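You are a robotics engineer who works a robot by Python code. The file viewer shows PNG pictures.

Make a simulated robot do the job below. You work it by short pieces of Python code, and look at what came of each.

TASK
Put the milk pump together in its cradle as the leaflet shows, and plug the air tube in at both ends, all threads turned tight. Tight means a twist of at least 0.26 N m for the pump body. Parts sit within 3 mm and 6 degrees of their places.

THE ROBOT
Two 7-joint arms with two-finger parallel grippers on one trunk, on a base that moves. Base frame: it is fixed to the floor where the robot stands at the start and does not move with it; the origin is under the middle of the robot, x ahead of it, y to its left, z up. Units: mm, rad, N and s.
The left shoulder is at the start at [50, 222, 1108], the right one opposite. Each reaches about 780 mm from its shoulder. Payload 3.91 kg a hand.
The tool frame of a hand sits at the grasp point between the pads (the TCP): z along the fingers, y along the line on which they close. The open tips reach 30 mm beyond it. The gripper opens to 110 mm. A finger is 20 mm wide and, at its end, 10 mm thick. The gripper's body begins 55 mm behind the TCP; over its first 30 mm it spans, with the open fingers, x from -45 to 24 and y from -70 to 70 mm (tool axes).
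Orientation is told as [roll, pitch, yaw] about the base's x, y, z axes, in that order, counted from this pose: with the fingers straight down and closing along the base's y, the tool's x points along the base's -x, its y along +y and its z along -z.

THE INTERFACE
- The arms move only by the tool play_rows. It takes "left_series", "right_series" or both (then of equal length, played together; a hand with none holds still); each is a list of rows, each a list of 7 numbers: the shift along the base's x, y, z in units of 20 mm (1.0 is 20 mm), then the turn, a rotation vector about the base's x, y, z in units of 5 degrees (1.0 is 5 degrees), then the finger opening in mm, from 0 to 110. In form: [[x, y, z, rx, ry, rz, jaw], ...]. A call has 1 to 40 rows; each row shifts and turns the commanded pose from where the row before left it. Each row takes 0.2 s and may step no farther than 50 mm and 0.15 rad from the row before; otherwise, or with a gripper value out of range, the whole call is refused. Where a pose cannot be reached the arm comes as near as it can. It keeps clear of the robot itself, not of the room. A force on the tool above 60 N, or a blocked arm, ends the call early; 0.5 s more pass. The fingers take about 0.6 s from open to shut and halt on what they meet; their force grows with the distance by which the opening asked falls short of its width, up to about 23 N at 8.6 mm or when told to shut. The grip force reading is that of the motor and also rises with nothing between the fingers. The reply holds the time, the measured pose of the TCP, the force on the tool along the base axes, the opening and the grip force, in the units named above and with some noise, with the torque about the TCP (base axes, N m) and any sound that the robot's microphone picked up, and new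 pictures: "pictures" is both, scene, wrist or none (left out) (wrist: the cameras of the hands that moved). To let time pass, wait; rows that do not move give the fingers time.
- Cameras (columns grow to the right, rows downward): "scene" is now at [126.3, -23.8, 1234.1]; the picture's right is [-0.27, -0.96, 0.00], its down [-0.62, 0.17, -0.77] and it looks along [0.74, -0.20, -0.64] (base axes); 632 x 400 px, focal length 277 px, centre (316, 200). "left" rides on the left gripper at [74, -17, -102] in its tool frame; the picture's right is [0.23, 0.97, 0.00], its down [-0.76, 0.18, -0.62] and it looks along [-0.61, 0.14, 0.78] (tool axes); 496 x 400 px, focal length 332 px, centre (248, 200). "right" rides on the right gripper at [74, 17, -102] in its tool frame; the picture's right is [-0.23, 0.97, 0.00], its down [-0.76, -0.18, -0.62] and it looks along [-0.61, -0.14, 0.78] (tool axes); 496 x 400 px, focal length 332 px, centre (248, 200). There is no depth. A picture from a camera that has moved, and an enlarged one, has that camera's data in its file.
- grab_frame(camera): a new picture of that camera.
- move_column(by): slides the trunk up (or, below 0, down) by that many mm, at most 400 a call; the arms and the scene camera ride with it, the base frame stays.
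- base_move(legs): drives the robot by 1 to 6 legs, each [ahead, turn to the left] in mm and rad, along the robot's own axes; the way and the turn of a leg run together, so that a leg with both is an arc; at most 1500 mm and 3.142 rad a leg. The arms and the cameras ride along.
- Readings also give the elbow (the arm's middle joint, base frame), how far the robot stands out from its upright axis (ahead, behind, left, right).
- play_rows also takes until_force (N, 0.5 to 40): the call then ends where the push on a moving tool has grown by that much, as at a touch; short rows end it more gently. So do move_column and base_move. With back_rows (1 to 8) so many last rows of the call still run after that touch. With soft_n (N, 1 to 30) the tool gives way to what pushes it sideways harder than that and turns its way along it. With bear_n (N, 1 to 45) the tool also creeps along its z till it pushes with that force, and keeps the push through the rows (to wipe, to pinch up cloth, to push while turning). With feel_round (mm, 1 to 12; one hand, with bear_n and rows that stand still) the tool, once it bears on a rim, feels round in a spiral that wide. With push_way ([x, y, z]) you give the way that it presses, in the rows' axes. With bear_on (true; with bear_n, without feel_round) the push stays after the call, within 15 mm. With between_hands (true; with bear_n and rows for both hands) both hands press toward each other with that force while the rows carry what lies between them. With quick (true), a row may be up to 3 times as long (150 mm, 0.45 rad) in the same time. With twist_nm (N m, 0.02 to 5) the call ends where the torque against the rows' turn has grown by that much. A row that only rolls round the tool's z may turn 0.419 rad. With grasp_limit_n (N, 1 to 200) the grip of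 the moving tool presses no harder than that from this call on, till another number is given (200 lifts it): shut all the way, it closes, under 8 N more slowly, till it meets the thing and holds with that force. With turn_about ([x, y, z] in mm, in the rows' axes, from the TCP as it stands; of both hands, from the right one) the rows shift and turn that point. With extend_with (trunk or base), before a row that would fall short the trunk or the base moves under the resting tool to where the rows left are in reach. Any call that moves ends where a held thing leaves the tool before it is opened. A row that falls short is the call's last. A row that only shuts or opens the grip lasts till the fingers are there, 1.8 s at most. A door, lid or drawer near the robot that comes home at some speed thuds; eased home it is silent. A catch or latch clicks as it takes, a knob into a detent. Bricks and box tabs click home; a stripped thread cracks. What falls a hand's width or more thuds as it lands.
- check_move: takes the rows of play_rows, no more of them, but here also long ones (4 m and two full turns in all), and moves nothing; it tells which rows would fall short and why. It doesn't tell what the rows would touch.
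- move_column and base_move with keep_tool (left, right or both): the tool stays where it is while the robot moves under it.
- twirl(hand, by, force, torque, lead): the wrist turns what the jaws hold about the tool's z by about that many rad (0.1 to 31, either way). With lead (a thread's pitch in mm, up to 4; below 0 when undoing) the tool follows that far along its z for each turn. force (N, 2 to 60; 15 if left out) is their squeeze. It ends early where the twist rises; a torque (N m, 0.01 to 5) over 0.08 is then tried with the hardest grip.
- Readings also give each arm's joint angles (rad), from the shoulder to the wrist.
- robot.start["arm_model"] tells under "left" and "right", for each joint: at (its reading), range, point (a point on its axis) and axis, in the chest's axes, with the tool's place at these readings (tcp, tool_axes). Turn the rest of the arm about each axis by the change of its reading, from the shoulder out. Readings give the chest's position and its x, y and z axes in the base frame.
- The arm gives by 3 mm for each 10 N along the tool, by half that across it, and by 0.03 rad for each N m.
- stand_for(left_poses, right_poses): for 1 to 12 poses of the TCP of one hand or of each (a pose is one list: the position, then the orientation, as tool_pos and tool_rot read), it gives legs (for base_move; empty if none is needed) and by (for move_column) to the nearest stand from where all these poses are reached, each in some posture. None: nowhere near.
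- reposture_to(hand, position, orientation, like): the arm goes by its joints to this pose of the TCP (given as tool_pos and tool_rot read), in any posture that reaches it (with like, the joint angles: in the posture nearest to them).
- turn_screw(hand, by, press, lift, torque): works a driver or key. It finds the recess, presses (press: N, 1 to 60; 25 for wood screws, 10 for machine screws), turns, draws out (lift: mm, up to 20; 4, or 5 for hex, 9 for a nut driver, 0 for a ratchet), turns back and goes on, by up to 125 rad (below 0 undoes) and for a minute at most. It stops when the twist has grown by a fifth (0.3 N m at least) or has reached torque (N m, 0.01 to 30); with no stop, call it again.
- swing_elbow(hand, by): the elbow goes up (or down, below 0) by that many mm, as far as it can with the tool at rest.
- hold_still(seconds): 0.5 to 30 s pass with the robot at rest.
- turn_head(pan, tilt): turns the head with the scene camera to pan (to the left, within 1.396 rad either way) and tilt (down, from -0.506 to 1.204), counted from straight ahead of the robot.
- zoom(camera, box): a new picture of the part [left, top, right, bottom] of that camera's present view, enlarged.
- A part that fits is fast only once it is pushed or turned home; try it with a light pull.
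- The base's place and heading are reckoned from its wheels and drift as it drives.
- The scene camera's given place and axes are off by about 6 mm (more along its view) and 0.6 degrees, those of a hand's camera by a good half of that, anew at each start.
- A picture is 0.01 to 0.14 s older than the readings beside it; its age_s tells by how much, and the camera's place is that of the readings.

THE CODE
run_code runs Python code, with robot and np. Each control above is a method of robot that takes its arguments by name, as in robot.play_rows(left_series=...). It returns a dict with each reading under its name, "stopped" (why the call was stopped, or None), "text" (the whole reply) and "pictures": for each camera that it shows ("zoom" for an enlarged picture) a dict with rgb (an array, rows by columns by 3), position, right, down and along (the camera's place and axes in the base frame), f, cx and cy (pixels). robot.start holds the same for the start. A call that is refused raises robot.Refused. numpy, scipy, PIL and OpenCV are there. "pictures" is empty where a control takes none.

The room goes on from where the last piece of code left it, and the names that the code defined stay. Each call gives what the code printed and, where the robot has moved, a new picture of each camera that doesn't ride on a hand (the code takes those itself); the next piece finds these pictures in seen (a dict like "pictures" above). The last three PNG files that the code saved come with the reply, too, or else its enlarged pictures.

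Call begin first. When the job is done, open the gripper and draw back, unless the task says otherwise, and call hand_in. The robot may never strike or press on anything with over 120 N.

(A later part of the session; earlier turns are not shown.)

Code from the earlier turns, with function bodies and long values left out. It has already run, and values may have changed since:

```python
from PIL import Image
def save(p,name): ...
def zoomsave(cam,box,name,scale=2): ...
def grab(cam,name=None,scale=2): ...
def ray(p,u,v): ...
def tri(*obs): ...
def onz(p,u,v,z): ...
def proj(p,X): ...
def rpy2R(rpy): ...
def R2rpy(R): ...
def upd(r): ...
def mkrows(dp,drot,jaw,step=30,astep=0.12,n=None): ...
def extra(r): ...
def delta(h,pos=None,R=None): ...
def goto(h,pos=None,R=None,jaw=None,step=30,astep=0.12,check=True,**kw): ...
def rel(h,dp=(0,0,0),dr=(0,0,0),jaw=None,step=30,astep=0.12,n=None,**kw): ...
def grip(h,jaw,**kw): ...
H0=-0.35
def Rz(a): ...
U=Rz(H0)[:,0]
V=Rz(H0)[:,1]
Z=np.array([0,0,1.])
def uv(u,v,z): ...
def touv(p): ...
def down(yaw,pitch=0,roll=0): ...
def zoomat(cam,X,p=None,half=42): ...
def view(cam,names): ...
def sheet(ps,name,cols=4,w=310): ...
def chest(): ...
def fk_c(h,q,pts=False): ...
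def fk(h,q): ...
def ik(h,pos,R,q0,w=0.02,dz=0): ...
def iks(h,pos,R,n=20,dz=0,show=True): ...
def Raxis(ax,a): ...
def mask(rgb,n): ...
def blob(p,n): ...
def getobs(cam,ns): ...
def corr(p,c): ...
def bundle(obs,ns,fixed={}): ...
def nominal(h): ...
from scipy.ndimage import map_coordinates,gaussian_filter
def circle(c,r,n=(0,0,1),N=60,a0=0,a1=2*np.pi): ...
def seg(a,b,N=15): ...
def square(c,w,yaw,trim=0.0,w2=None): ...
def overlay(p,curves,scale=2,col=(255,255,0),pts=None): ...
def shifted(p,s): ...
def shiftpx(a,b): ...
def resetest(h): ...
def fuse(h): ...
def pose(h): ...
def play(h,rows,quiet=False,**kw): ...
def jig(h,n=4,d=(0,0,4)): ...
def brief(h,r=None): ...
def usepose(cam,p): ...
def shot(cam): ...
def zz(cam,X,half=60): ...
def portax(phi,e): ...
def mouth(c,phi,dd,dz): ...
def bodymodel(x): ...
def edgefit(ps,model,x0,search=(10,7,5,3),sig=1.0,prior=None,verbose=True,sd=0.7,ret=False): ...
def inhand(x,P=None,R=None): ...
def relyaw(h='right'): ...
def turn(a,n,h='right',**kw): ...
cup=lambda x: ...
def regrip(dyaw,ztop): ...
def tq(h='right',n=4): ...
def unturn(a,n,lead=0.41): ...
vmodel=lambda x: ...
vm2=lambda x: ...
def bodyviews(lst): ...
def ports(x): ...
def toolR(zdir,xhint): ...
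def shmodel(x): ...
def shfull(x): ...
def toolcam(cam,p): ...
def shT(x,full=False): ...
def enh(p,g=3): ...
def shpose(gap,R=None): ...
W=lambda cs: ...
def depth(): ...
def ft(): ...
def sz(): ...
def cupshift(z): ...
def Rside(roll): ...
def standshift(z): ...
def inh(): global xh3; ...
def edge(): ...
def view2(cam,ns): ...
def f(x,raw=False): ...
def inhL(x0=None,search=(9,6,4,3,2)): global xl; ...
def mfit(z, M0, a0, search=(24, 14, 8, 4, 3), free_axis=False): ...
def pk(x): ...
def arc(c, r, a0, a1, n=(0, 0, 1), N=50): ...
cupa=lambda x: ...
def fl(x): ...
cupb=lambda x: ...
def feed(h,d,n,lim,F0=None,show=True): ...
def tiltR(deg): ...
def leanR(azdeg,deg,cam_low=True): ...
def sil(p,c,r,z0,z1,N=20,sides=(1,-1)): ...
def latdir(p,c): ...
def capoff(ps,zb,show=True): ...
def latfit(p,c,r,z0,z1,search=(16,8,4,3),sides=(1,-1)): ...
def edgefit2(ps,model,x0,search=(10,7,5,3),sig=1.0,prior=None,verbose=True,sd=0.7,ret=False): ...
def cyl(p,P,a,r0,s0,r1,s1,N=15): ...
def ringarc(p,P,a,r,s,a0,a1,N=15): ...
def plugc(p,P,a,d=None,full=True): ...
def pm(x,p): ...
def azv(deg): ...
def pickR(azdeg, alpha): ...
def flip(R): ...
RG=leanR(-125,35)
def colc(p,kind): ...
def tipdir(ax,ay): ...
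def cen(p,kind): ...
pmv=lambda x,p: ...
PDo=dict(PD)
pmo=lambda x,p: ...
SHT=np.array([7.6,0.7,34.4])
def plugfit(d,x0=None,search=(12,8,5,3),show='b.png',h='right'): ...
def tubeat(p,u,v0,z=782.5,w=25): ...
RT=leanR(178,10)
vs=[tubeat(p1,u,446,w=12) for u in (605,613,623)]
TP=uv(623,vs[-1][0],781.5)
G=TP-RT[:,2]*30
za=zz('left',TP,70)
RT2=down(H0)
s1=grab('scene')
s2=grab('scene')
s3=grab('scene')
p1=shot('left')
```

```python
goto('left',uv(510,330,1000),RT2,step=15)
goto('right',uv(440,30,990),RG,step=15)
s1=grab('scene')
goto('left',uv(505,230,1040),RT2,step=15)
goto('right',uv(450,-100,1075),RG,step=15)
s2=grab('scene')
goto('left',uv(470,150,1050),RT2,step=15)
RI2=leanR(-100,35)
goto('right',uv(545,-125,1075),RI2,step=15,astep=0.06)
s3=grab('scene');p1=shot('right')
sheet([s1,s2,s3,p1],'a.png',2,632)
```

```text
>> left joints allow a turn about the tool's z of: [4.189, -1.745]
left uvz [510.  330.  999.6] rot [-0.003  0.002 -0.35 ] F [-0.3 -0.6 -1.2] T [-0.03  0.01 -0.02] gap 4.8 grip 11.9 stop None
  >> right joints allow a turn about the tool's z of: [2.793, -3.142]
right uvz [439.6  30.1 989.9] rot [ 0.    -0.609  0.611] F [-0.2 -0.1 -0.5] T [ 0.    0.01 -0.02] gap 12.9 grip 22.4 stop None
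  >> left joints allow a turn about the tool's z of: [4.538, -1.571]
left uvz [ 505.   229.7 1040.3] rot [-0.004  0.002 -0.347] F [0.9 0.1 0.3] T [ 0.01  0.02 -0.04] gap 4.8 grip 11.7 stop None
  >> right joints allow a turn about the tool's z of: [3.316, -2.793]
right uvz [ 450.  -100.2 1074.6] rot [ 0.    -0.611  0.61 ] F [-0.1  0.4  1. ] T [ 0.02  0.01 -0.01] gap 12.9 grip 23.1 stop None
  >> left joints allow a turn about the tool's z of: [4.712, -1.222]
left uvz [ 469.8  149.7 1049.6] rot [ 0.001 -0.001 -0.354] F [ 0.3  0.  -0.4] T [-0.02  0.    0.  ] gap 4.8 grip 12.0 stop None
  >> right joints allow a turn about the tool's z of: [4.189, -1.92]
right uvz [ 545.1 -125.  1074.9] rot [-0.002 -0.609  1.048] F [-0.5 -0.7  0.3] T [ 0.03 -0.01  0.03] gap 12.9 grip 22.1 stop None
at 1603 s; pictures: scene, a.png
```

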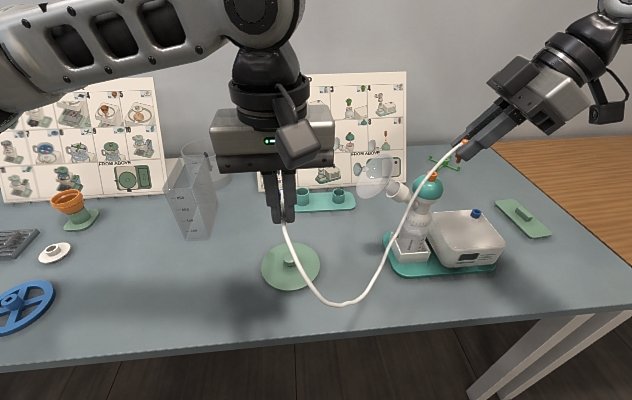

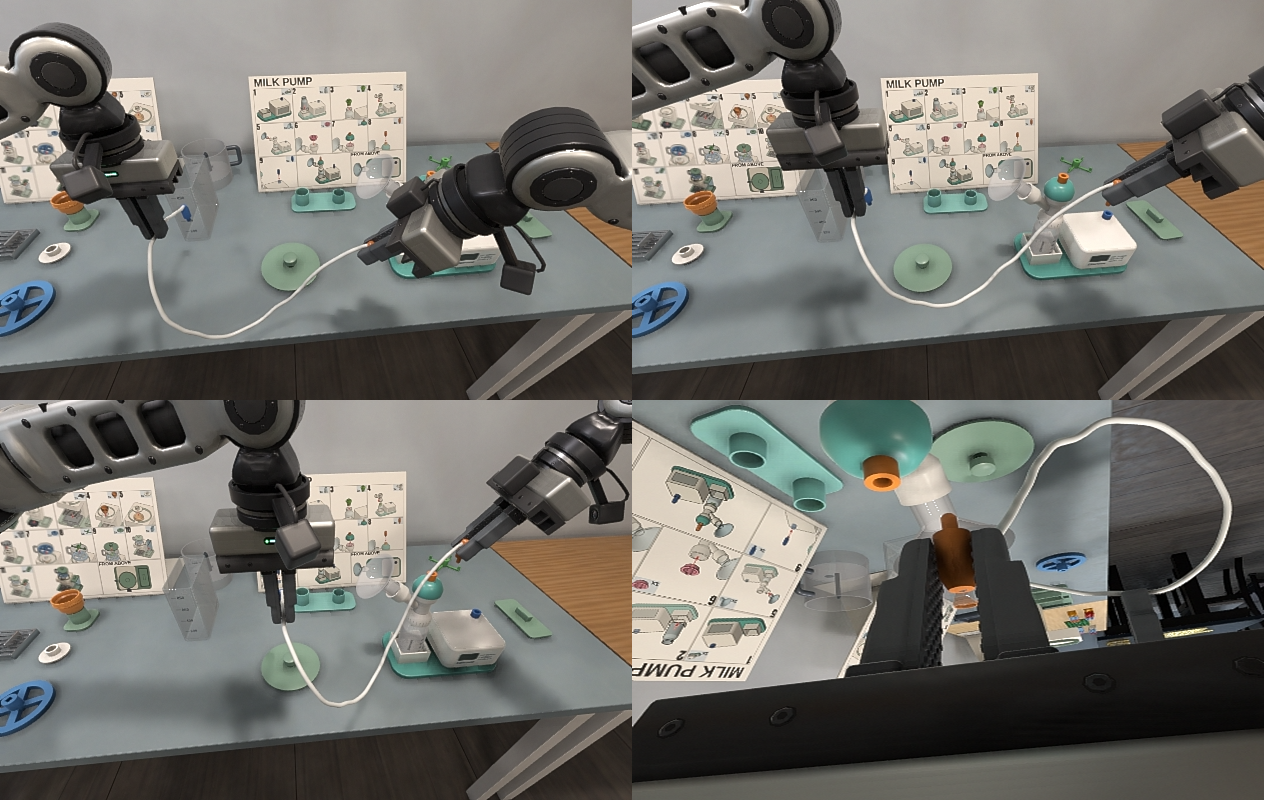

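```python
goto('left',uv(452,95,1050),RT2,step=12)
jig('right',2,d=(0,0,3))
p1=shot('right');OPp=onz(p1,(881-632)*496/632,(483-400)*496/632,992.5);print(touv(OPp))
z1=zz('right',OPp,35)
goto('right',OPp-RI2@SHT+28*Z-8*azv(-100),RI2,step=10)
jig('right',2,d=(0,0,3))
z2=zz('right',OPp,40)
por=lambda x:[circle(x[:3],7.95),circle(x[:3],4.39)]
xp,cm=edgefit([z1,z2],por,OPp,search=(25,14,8,4,3),ret=True);print(touv(xp))
Pt,Rt=pose('right')
z3=zz('right',Pt+Rt@SHT+6*Z,55)
zs=zoomat('scene',Pt+Rt@SHT-8*Z,None,22)
def pmh(x,p,d=None):
    d=d or PDo;a=tipdir(x[3],x[4]);P=x[:3]
    return cyl(p,P,a,7,-6,7,-0.7,8)+cyl(p,P,a,d['r2'],4.5,d['r2'],7.5,8)+[ringarc(p,P,a,7,0,-1.2,1.2),ringarc(p,P,a,4.5,-26,-1.3,1.3),ringarc(p,P,a,4.5,-26,-1.3,-0.5,6)]
xh=edgefit2([z3],pmh,np.r_[Pt+Rt@SHT,0,0],search=(12,8,5,3),sd=0.01,prior=lambda x:np.r_[x[3:5]*20,((x[:3]-Pt)@Rt-SHT)*0.5]);print((xh[:3]-Pt)@Rt)
sheet([overlay(p,por(xp)) for p in cm]+[overlay(z3,pmh(xh,z3)),zs],'a.png',2,640)
```

```text
>> left joints allow a turn about the tool's z of: [4.887, -1.222]
left uvz [ 451.9   94.6 1050.2] rot [ 0.001  0.    -0.356] F [ 0.6 -1.1 -0.2] T [ 0.02 -0.02  0.01] gap 4.8 grip 11.9 stop None
[ 571.976 -109.647  992.5  ]
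  >> right joints allow a turn about the tool's z of: [4.189, -1.92]
right uvz [ 571.7 -115.2 1053. ] rot [ 0.001 -0.608  1.047] F [-0.4 -0.1 -0.4] T [-0.01 -0.03 -0.03] gap 12.9 grip 23.5 stop None
fit [ 497.36  -302.331  995.918] median res px 0.86 n 51 shifts [-1.1 -0.3  1.1  0.3]
[ 570.875 -113.457  995.918]
fit [ 506.534 -289.775 1018.851   -0.009   -0.   ] median res px 0.55 n 51 shifts [0. 0.]
[ 5.416 -0.434 37.755]
at 1610 s; pictures: scene, a.png
```

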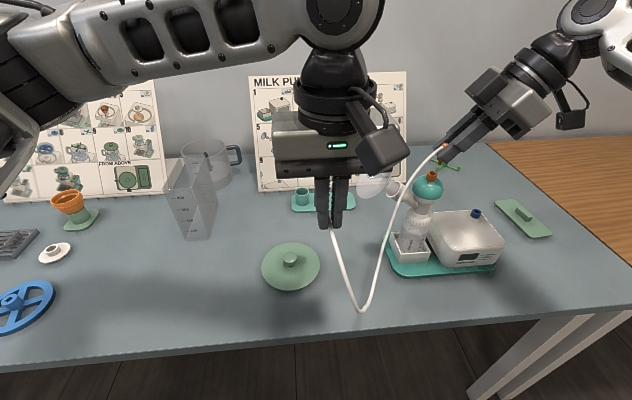

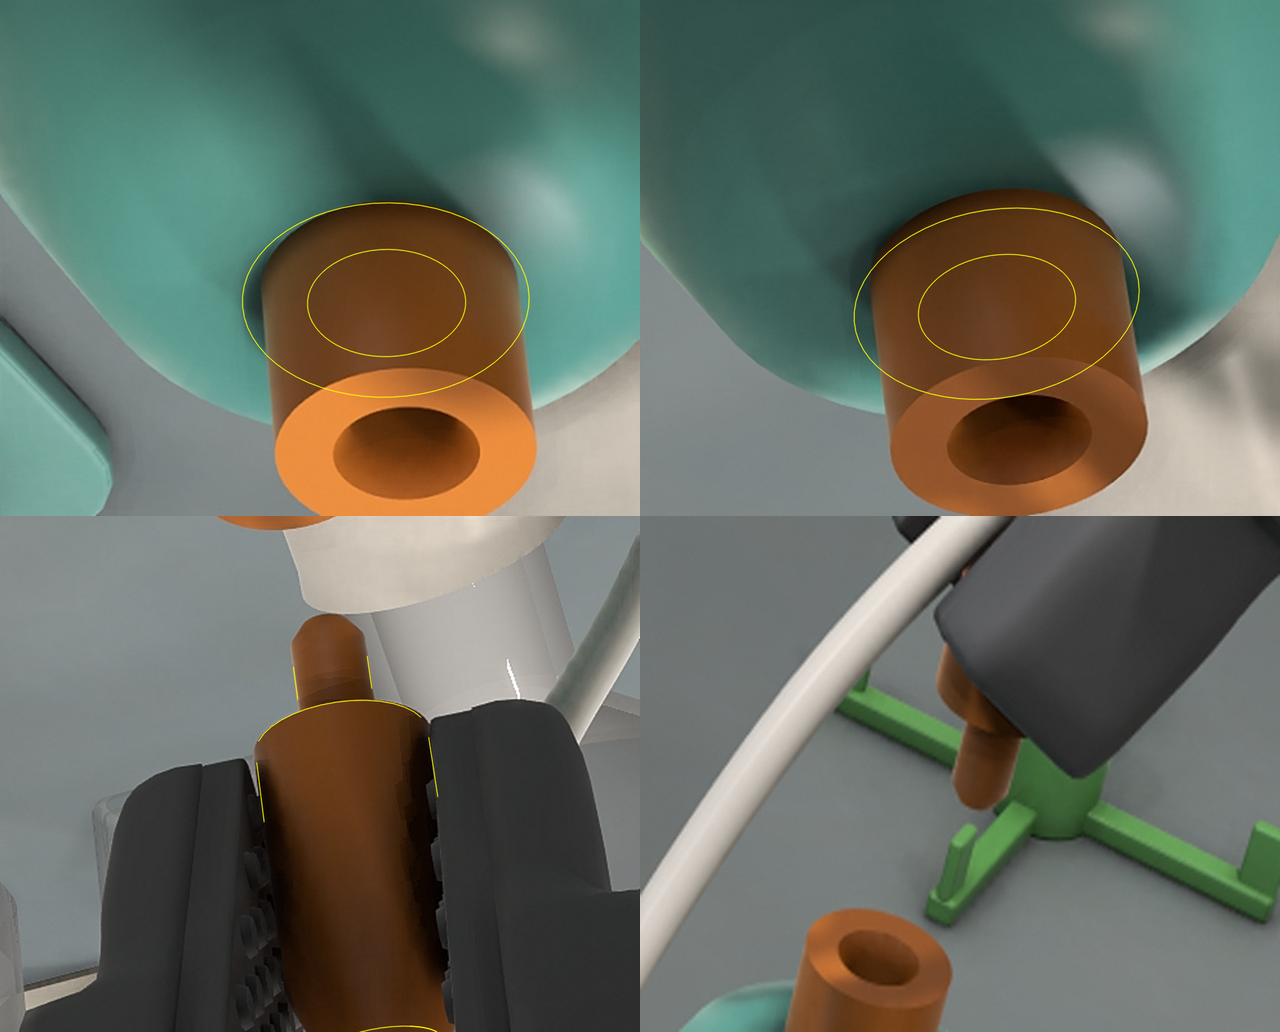

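```python
s=496/640
c,res=tri((z1,406*s,453*s),(z2,(1019-640)*s,439*s));print(touv(c),res)
xp,cm=edgefit([z1,z2],por,c,search=(8,5,3),ret=True);print(touv(xp))
OPp=xp.copy()
sh=Pt+Rt@np.array([7,0.5,35.3])
goto('right',Pt+np.r_[(OPp-sh)[:2],0]+(OPp[2]+17-sh[2])*Z,RI2,step=5)
def joint(port,d,rp=(7.95,4.39),sh0=None,name='a.png',search=(12,8,5,3),hand='right',init=None):
    Pt,Rt=pose(hand);sh0=Pt+Rt@SHc
    mid=(port+sh0)/2
    zr=zz(hand,mid,52);zs=zoomat('scene',mid,None,20)
    # scene camera: move it so that the port falls on its picture
    c=colc(zs,'orange' if d is PDo else 'blue')
    return zr,zs
SHc=np.array([7,0.5,35.3])
zr,zs=joint(OPp,PDo)
Pt,Rt=pose('right');sh=Pt+Rt@SHc
Image.fromarray(overlay(zr,por(OPp)+plugc(zr,sh,-Z,PDo))).save('a.png');Image.fromarray(overlay(zs,por(OPp)+plugc(zs,sh,-Z,PDo))).save('b.png')
```

```text
[576.884 -97.588 992.729] [0.6, 0.6]
fit [ 507.268 -290.764  994.136] median res px 0.46 n 219 shifts [-0.1 -0.6  0.1  0.6]
[576.216 -99.195 994.136]
  >> right joints allow a turn about the tool's z of: [4.189, -1.92]
right uvz [ 573.9 -113.5 1044.1] rot [ 0.    -0.611  1.046] F [-0.4 -0.3  0.2] T [ 0.03  0.   -0.02] gap 12.8 grip 23.1 stop None
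at 1611 s; pictures: scene, a.png, b.png
```

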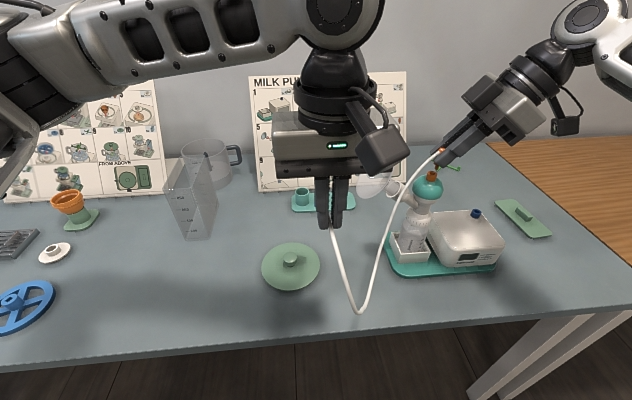

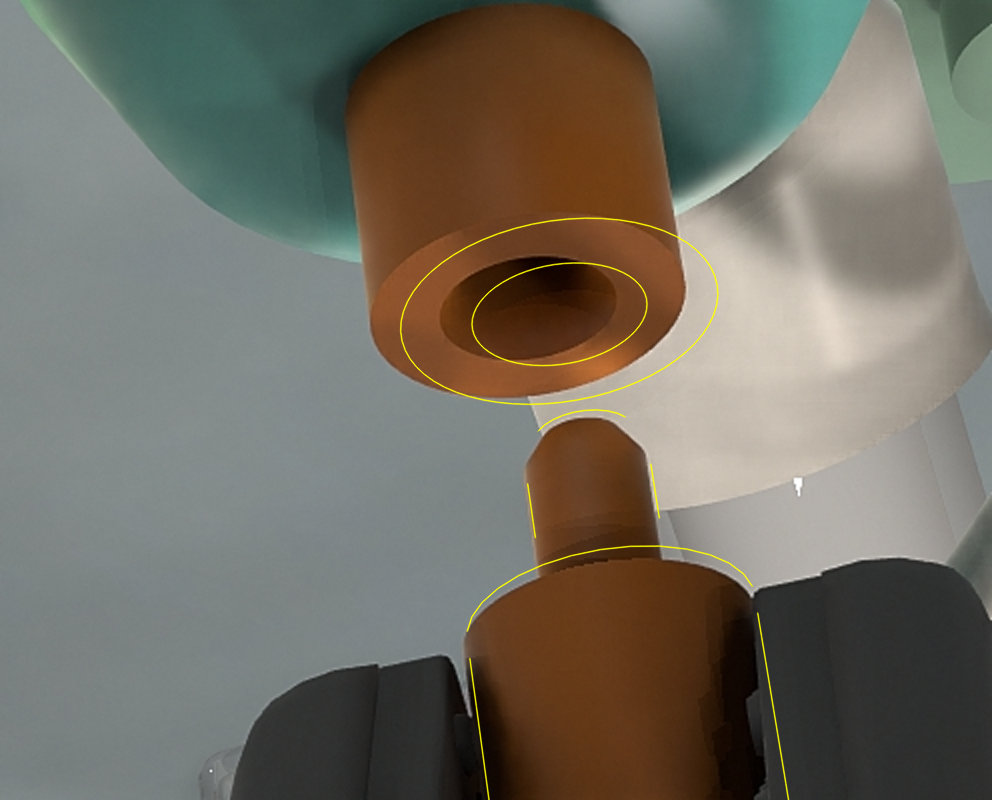

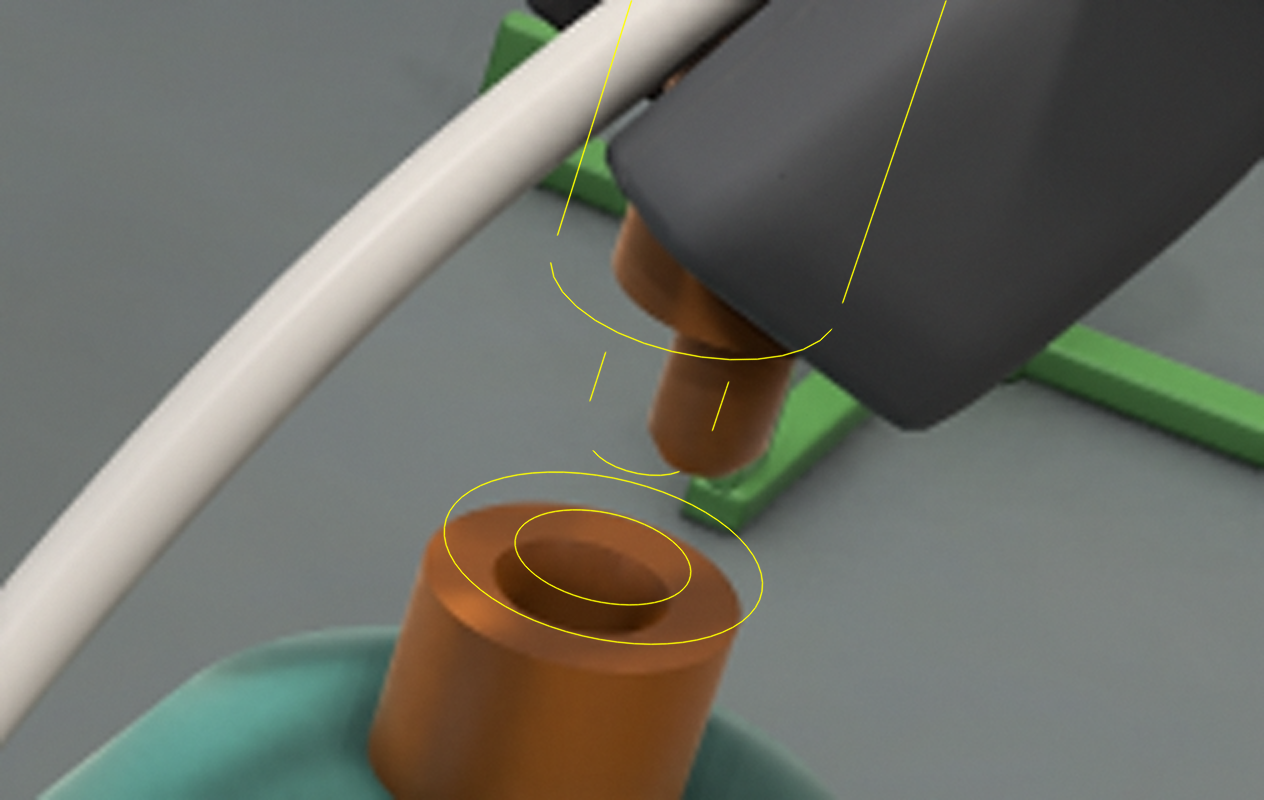

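```python
def relfit(zr,zs,P0,Q0,d,rp,ptsR=None,ptsS=None,search=(8,5,3),hand='right',tilt0=(0,0),name='a.png',sh0=None):
    Pt,Rt=pose(hand)
    zs=dict(zs)
    if ptsS is not None:
        # shift the scene camera so the port falls on its picture, then start the plug from the two tip points
        P0=onz(zr,*ptsR[0],P0[2])
        o,dd=ray(zs,*ptsS[0]);w=P0-o;sh0=w-(w@dd)*dd;zs['position']=o+sh0
        t,res=tri((zr,*ptsR[1]),(zs,*ptsS[1]));Q0=t+9*Z;print('init res',res)
    else: zs['position']=zs['position']+sh0
    def md(x,p):
        a=tipdir(x[6],x[7]);P=x[3:6]
        cs=[circle(x[:3],rp[0]),circle(x[:3],rp[1])]+cyl(p,x[:3],Z,rp[0],-8,rp[0],-1,10)+cyl(p,P,a,d['r2'],4.5,d['r2'],7.5,12)
        cs+=[ringarc(p,P,a,d['r2']-1.1,10,-0.8,0.8,6)]
        if p['rgb'].shape[1]<600: cs+=cyl(p,P,a,7,-4,7,-0.7,6)+[ringarc(p,P,a,7,0,-1.2,1.2)]
        return cs
    def pri(x):
        return np.r_[(x[:3]-P0)*[0.3,0.3,1],x[6:8]*15,(((x[3:6]-Pt)@Rt)[1]-0.5)*1.0]
    x,cm=edgefit2([zr,zs],md,np.r_[P0,Q0,tilt0],search=search,sd=3,prior=pri,ret=True,verbose=False)
    tip=x[3:6]+9*tipdir(x[6],x[7]);e=tip-x[:3]
    print('port',touv(x[:3]).round(1),'shoulder in hand',((x[3:6]-Pt)@Rt).round(1),'tilt',x[6:8].round(3),'tip-port uvz',np.array([e@U,e@V,e[2]]).round(2))
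    sheet([overlay(p,md(x,p)) for p in cm],name,2,700)
    return x,e,cm[1]['position']-(zs['position']-sh0)
xr,e,shS=relfit(zr,zs,np.r_[OPp[:2],993.3],None,PDo,(7.95,4.39),[(264,154),(294,222)],[(291,293.5),(353,222)])
```

```text
init res [0.2, 0.2]
port [578.8 -98.9 992.4] shoulder in hand [ 8.  -0.3 33.4] tilt [-0.024 -0.045] tip-port uvz [-2.57 -2.68 10.76]
at 1611 s; pictures: a.png
```

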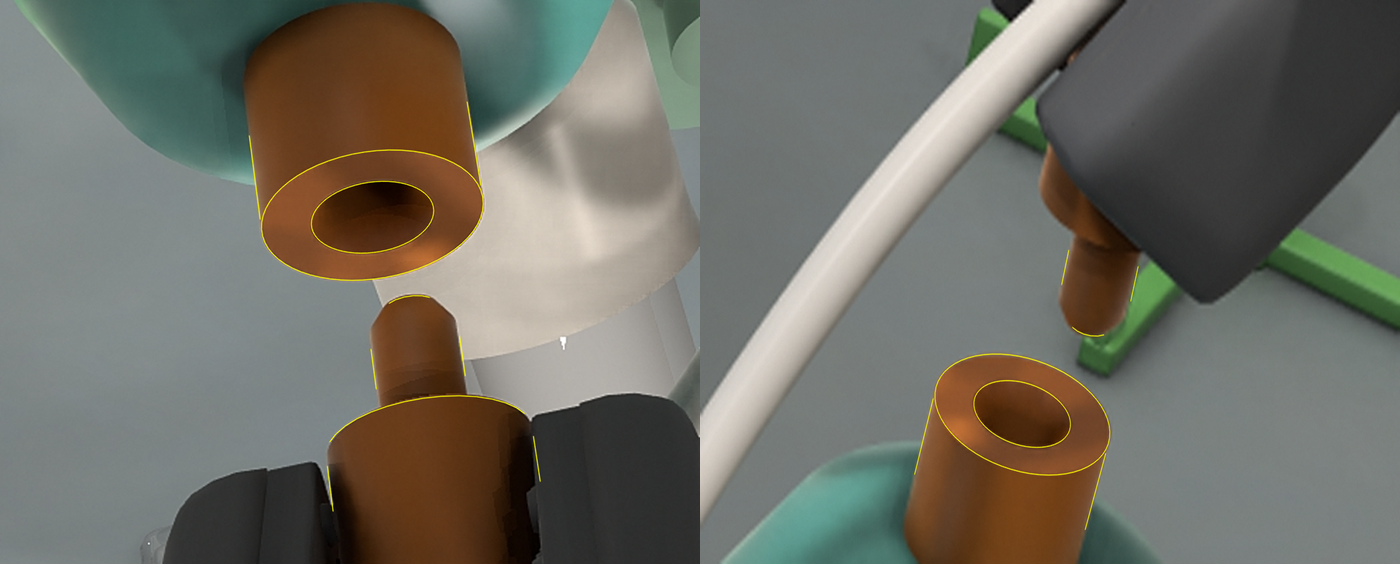

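```python
def relook(xr,d,rp,shS,dmove,hand='right'):
    mid=(xr[:3]+xr[3:6]+dmove)/2
    zr=zz(hand,mid,52);zs=zoomat('scene',mid,None,20)
    return relfit(zr,zs,xr[:3],xr[3:6]+dmove,d,rp,search=(14,8,5,3),tilt0=xr[6:8],sh0=shS,hand=hand)
dm=np.r_[-e[:2],-6.5]
rel('right',dm,step=3,quiet=True)
xr,e,shS=relook(xr,PDo,(7.95,4.39),shS,dm)
```

```text
port [578.3 -97.9 991.9] shoulder in hand [ 8.3 -0.6 34. ] tilt [-0.041 -0.055] tip-port uvz [ 0.54 -1.16  4.19]
at 1612 s; pictures: scene, a.png
```

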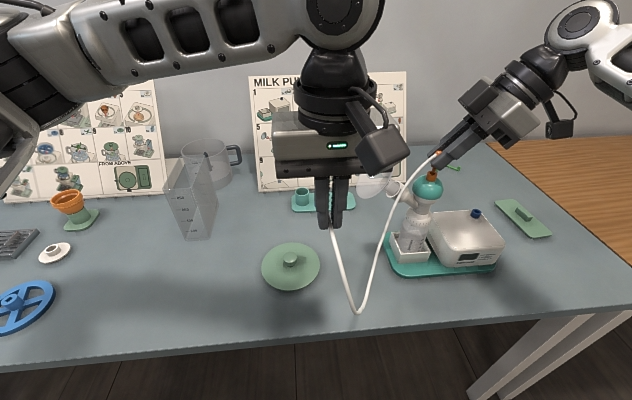

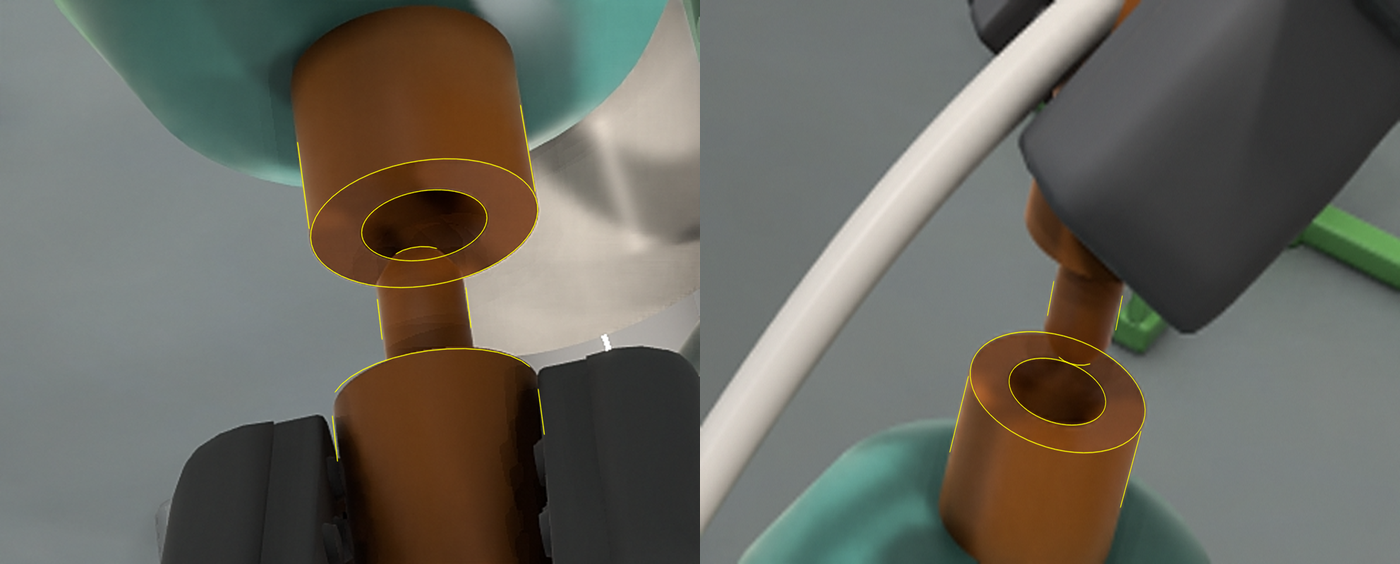

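```python
from scipy.spatial.transform import Rotation as Rot
def pivot(h,pt,dr,dp=(0,0,0),**kw):
    Pt,Rt=pose(h);Rm=Rot.from_rotvec(dr).as_matrix()
    return rel(h,pt+Rm@(Pt-pt)-Pt+np.array(dp),dr,**kw)
tip=xr[3:6]+9*tipdir(*xr[6:8])
dm=np.r_[-e[:2]*0.85,0]
pivot('right',tip,0.052*np.cross(Z,azv(-100)),dm,n=2,quiet=True)
xr[3:6]=tip+9*Z;xr[6:8]=0
xr,e,shS=relook(xr,PDo,(7.95,4.39),shS,dm)
```

```text
port [577.6 -98.2 991.9] shoulder in hand [ 8.3 -0.4 34.6] tilt [-0.029  0.003] tip-port uvz [0.85 0.75 3.62]
at 1613 s; pictures: scene, a.png
```

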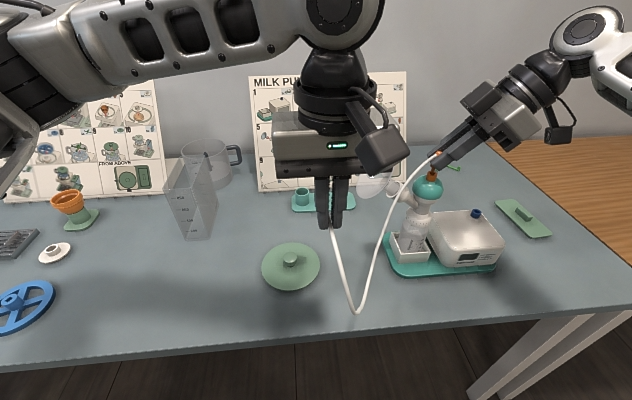

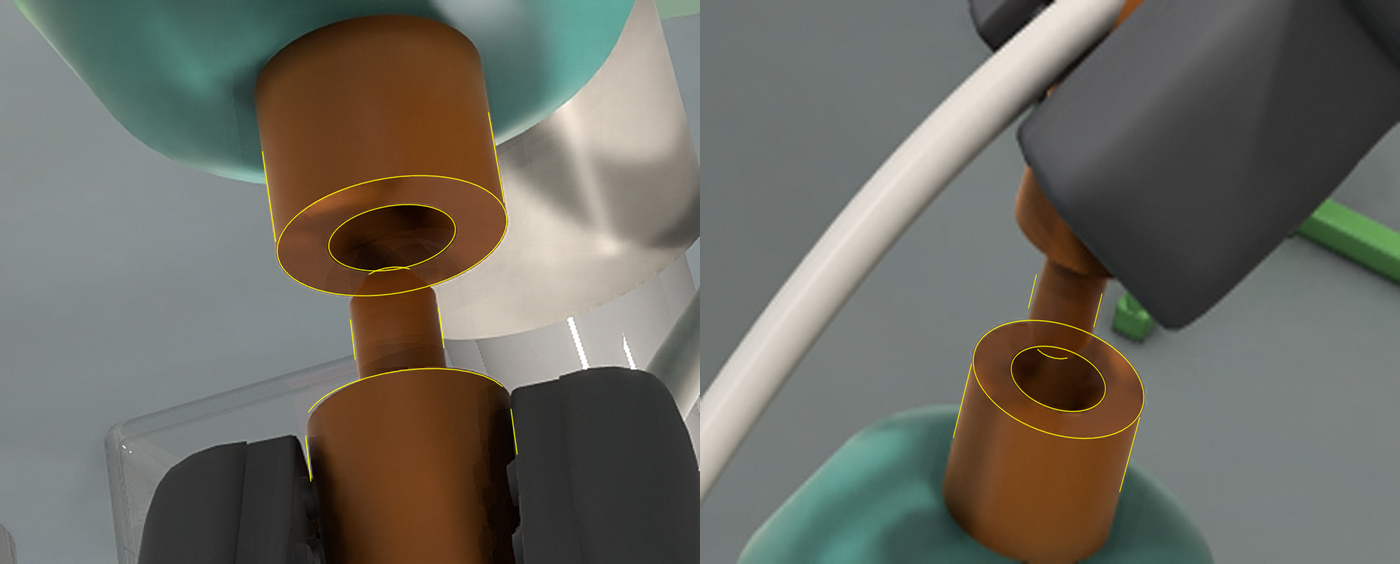

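```python
def feed2(h,d,n,lim,F0=None):
    if F0 is None: F0=tq(h,3)[1]
    tot=0
    for i in range(n):
        r=rel(h,d,quiet=True);tot+=np.linalg.norm(d);txt=r['text'] if isinstance(r,dict) else ''
        T,F=tq(h,1);F=F-F0
        print('went %.1f'%tot,'F uvz',np.array([F@U,F@V,F[2]]).round(1),'T',np.array([T@U,T@V,T[2]]).round(2))
        if np.linalg.norm(F)>lim or 'snap' in txt: break
    return F0
rel('right',-0.7*U-0.45*V-1*Z,quiet=True)
F0=feed2('right',np.array([0,0,-1.3]),13,9)
zr=zz('right',xr[:3]+4*Z,52);zs=zoomat('scene',xr[:3]+4*Z,None,20)
sheet([zr,zs],'a.png',2,640)
```

```text
went 1.3 F uvz [ 0.4  1.1 -0.5] T [-0.01 -0.04  0.05]
went 2.6 F uvz [ 0.4 -1.1  0.7] T [ 0.03 -0.02 -0.01]
went 3.9 F uvz [1.1 0.4 1.4] T [ 0.02 -0.02  0.01]
went 5.2 F uvz [1.4 0.2 2.8] T [ 0.02 -0.02  0.  ]
went 6.5 F uvz [ 0.5 -0.4  3.1] T [ 0.05 -0.   -0.03]
went 7.8 F uvz [0.2 0.2 3.6] T [0.05 0.01 0.02]
went 9.1 F uvz [0.1 0.2 4.7] T [ 0.04 -0.01  0.  ]
went 10.4 F uvz [ 1.5 -0.7  6. ] T [0.11 0.01 0.01]
went 11.7 F uvz [ 0.3 -0.6  7.4] T [ 0.09 -0.01  0.01]
went 13.0 F uvz [ 1.4 -0.7  7.7] T [ 0.1  -0.08  0.  ]
went 14.3 F uvz [ 0.5 -1.   7.4] T [-0.   -0.05  0.02]
went 15.6 F uvz [ 1.1 -0.4  7. ] T [ 0.07 -0.03 -0.02]
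went 16.9 F uvz [0.9 1.  8.5] T [ 0.04  0.   -0.01]
at 1627 s; pictures: scene, a.png
```

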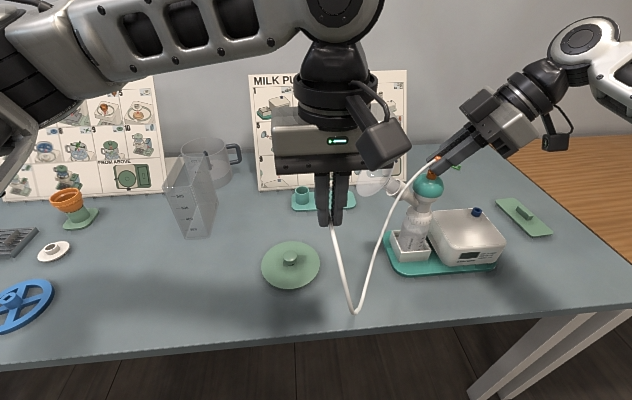

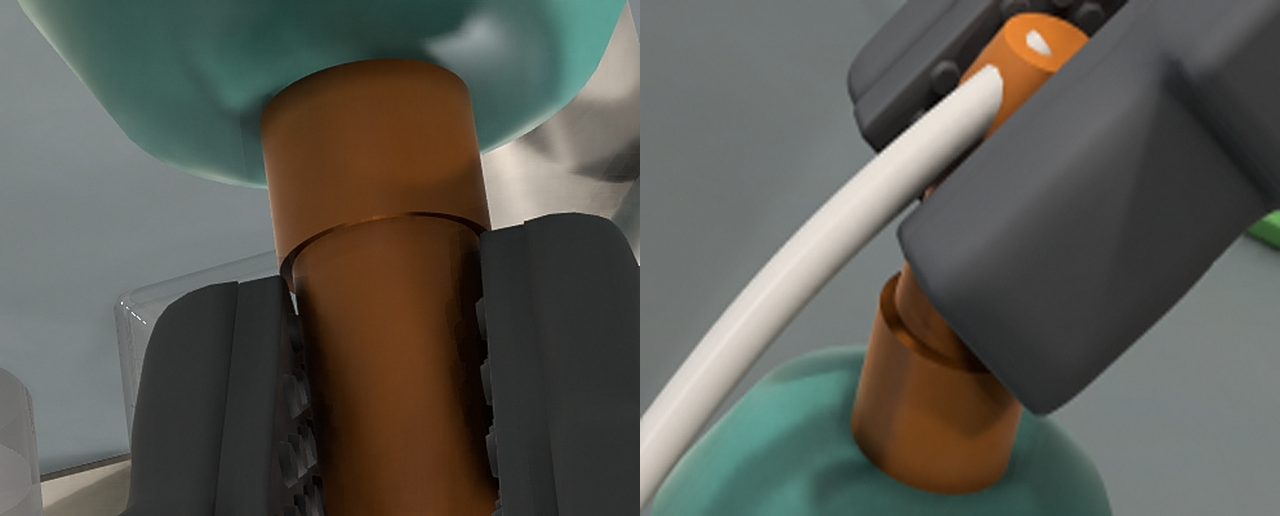

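```python
Pt,Rt=pose('right')
zs=zoomat('scene',xr[:3]+8*Z,None,22);zs['position']=zs['position']+shS
zr=zz('right',xr[:3]+8*Z,65)
P=xr[:3]
cs=lambda p:por(P)+cyl(p,P,Z,7.95,-12,7.95,0)+plugc(p,P,-Z,PDo)[:2]+[circle(P+26*Z,4.5),circle(P,7)]
Image.fromarray(overlay(zr,cs(zr))).save('a.png');Image.fromarray(overlay(zs,cs(zs))).save('b.png')
z=zoomat('scene',xr[:3]-90*Z,None,70);Image.fromarray(z['rgb']).save('c.png')
```

```text
at 1627 s; pictures: a.png, b.png, c.png
```

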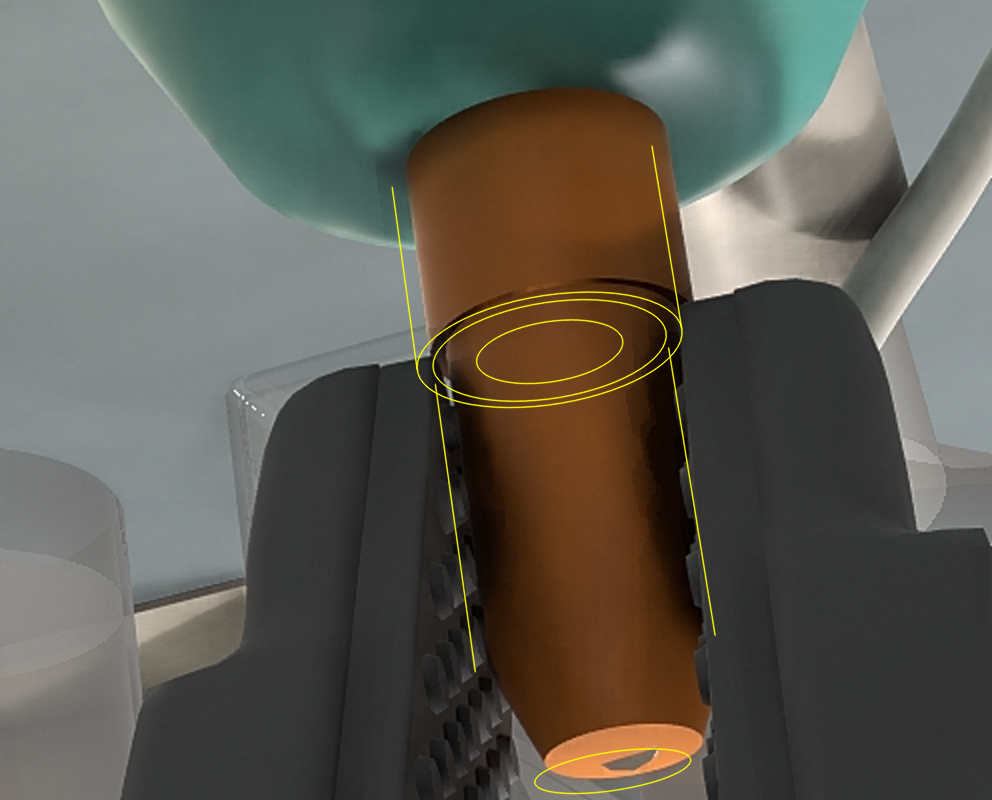

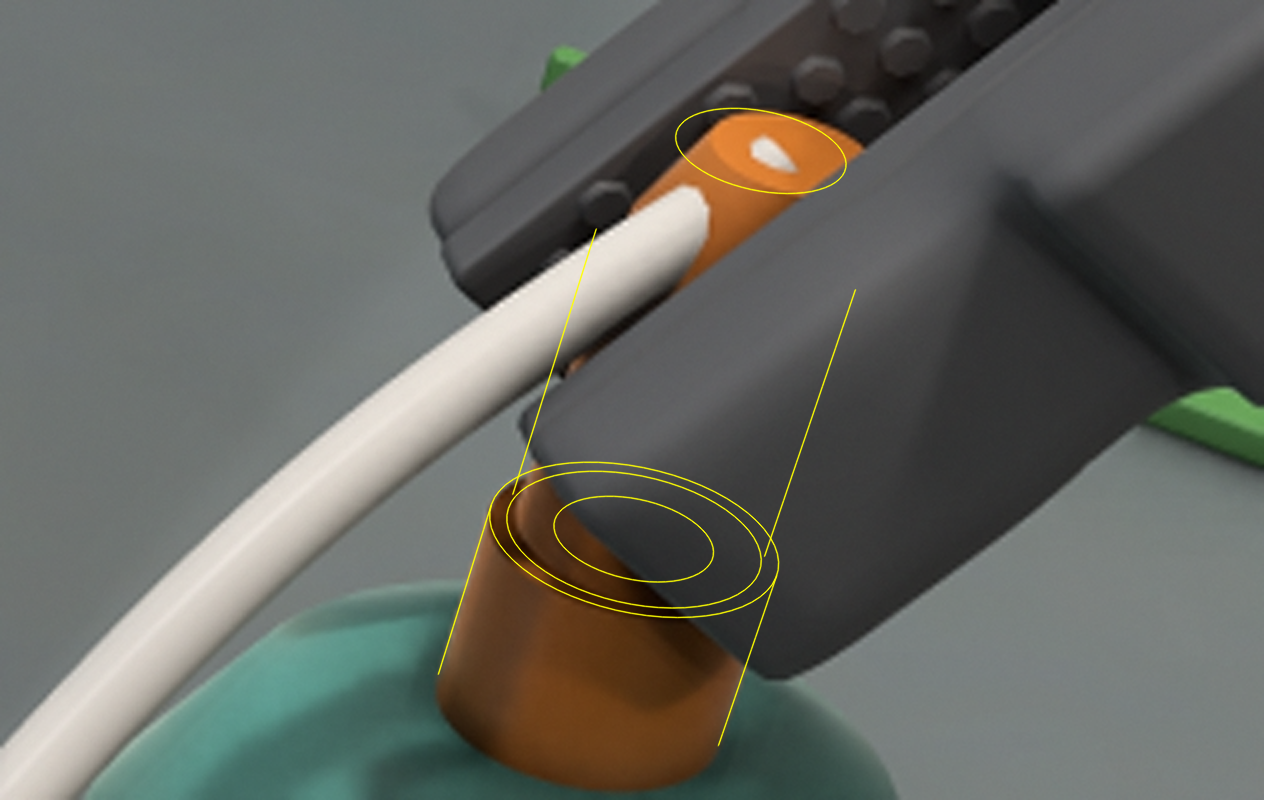

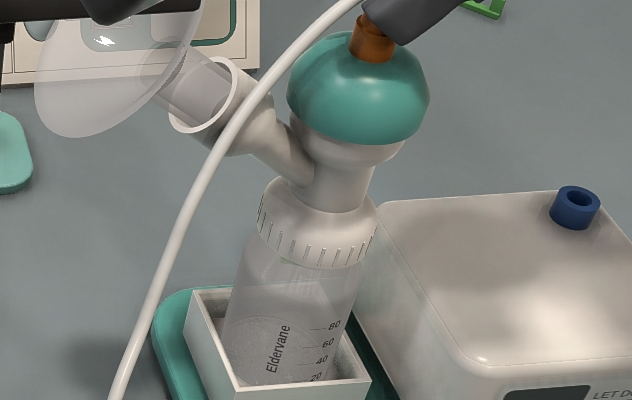

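```python
feed2('right',np.array([0,0,-0.9])+0.2*azv(70),6,13,F0=F0)
zs=zoomat('scene',xr[:3]+8*Z,None,22);zs['position']=zs['position']+shS
zr=zz('right',xr[:3]+8*Z,65)
sheet([zr,zs],'a.png',2,700)
```

```text
went 0.9 F uvz [ 0.4 -0.6  9.2] T [ 0.04 -0.04 -0.02]
went 1.8 F uvz [ 1.4  0.1 10.7] T [ 0.08 -0.04  0.05]
went 2.8 F uvz [ 0.4 -0.9 11.8] T [ 0.07 -0.06  0.02]
went 3.7 F uvz [ 0.9 -1.2 14.5] T [ 0.06  0.02 -0.02]
at 1631 s; pictures: scene, a.png
```

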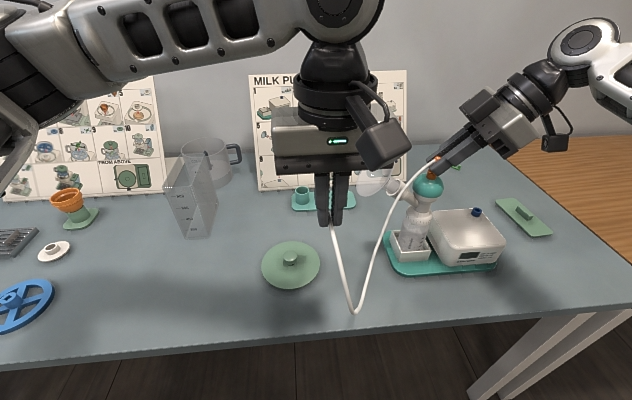

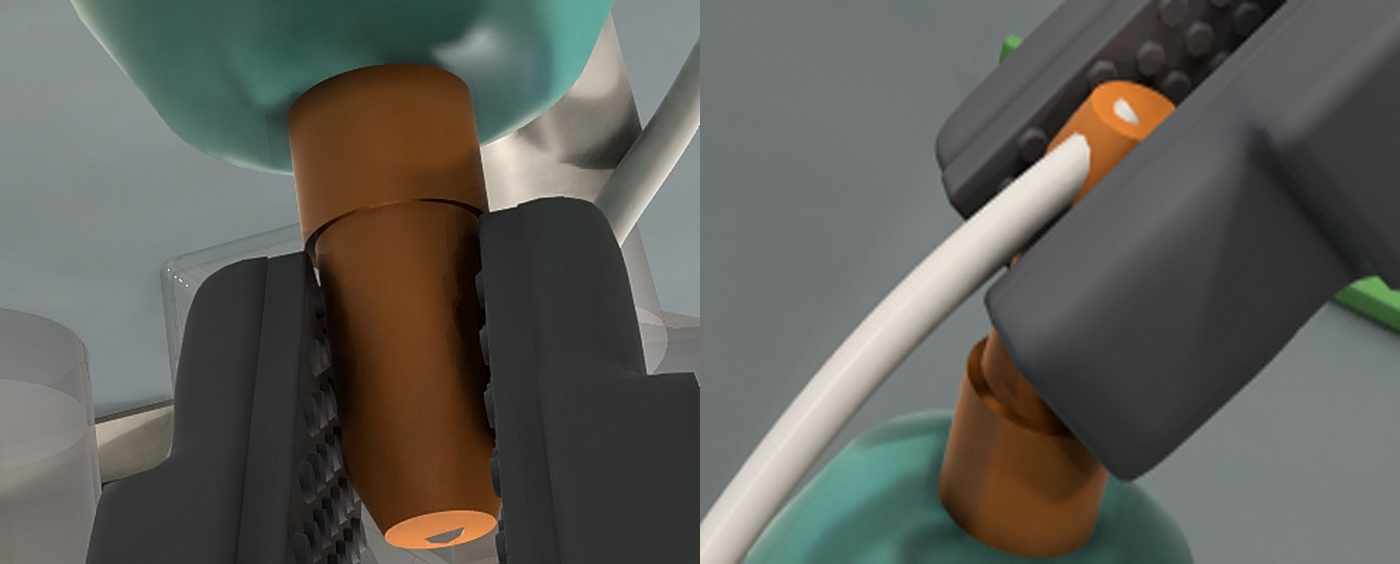

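```python
for i in range(14):
    rel('right',np.array([0,0,1.2]),quiet=True);F=tq('right',2)[1]-F0;print(np.array([F@U,F@V,F[2]]).round(1))
    if F[2]<0.8: break
box=None
za=zoomat('scene',xr[:3]-5*Z,None,26)
rel('right',(0,0,3),quiet=True);print('lift',(tq('right',3)[1]-F0).round(1))
zb=zoomat('scene',xr[:3]-5*Z,None,26);zr=zz('right',xr[:3]+8*Z,65)
rel('right',(0,0,-3.5),quiet=True);print('down',(tq('right',2)[1]-F0).round(1))
sheet([za,zb,zr],'a.png',3,520)
```

```text
[ 0.3 -0.1 11.8]
[ 0.2 -1.3  9.5]
[ 1.2 -0.5  8.8]
[ 0.7 -1.6  8. ]
[ 0.8 -0.4  5.5]
[ 0.2 -0.7  2.8]
[ 0.8 -0.6  0.4]
lift [ 0.2 -0.7 -0.7]
down [ 0.7 -0.8  0.5]
at 1644 s; pictures: scene, a.png
```

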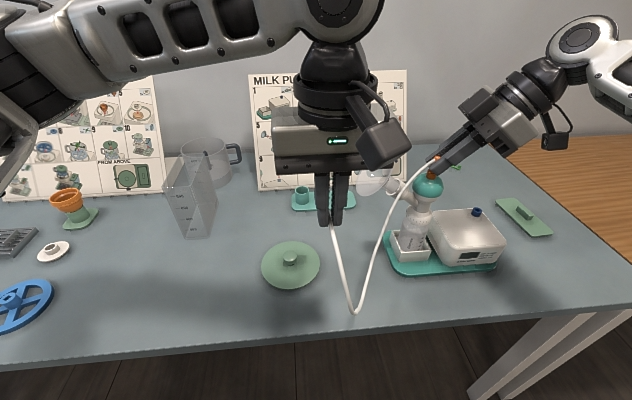

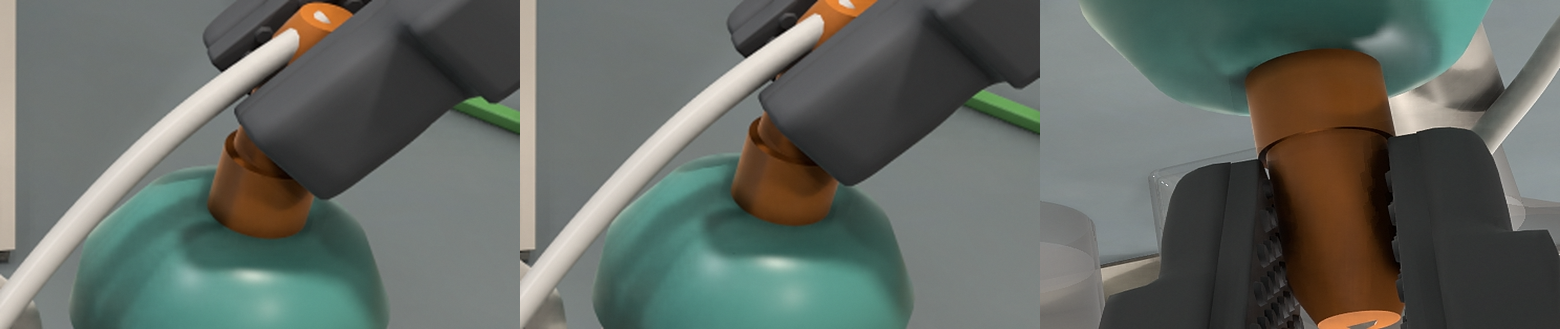

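```python
feed2('right',np.array([0,0,-1.0]),3,2,F0=F0)
grip('right',26)
Pt,Rt=pose('right')
rel('right',-Rt[:,2]*40,step=5,until_force=3)
zr=zz('right',xr[:3]+8*Z,50);zs=zoomat('scene',xr[:3]+8*Z,None,22)
sheet([zr,zs],'a.png',2,700)
```

```text
went 1.0 F uvz [ 1.  -0.6  3.2] T [-0.   -0.05 -0.02]
  >> right joints allow a turn about the tool's z of: [4.363, -1.92]
right uvz [ 574.9 -111.9 1024.1] rot [-0.004 -0.667  1.048] F [-0.7 -0.1  0.2] T [ 0.   -0.01  0.  ] gap 26.0 grip 0.0 stop None
  >> right joints allow a turn about the tool's z of: [4.363, -1.92]
right uvz [ 570.3 -136.2 1055. ] rot [-0.005 -0.667  1.048] F [-0.3  0.  -0.3] T [ 0.    0.03 -0.02] gap 26.0 grip 0.1 stop None
at 1649 s; pictures: scene, a.png
```

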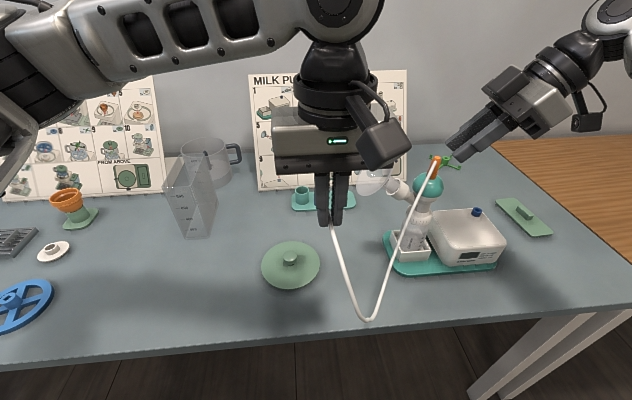

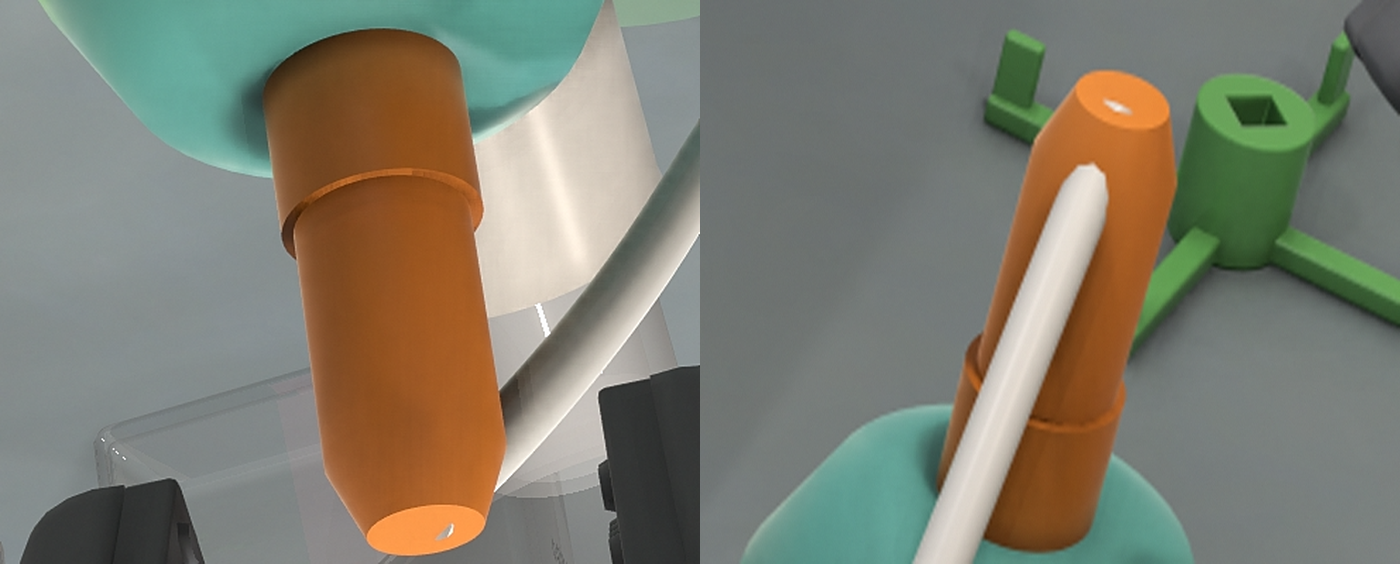

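```python
rel('right',-Rt[:,2]*40,step=15)
RG=leanR(-120,35)
goto('right',uv(480,-340,1060),RG,jaw=40,step=20)
goto('left',uv(455,120,1100),down(H0-0.6),step=10,astep=0.05)
s1=grab('scene')
goto('left',uv(450,90,1100),down(H0-1.5),step=10,astep=0.05)
s2=grab('scene')
sheet([s1,s2],'a.png',2,632)
```

```text
>> right joints allow a turn about the tool's z of: [4.363, -1.92]
right uvz [ 565.9 -160.6 1086.2] rot [-0.005 -0.667  1.048] F [-0.4  0.1 -0.3] T [ 0.01 -0.04  0.  ] gap 26.0 grip 0.1 stop None
  >> right joints allow a turn about the tool's z of: [4.189, -1.745]
right uvz [ 480.2 -339.5 1059.7] rot [ 0.005 -0.611  0.696] F [0.2 0.5 0.2] T [-0.02 -0.01 -0.01] gap 40.1 grip 0.0 stop None
  >> left joints allow a turn about the tool's z of: [4.189, -1.92]
left uvz [ 455.2  120.2 1099.9] rot [ 0.     0.001 -0.947] F [ 0.3  0.5 -0.6] T [ 0.01 -0.03  0.03] gap 4.8 grip 12.1 stop None
  >> left joints allow a turn about the tool's z of: [3.316, -3.316]
left uvz [ 450.1   90.  1099.8] rot [-0.002  0.003 -1.85 ] F [-0.8  0.1  0.3] T [0.03 0.02 0.  ] gap 4.8 grip 12.1 stop None
at 1661 s; pictures: scene, a.png
```

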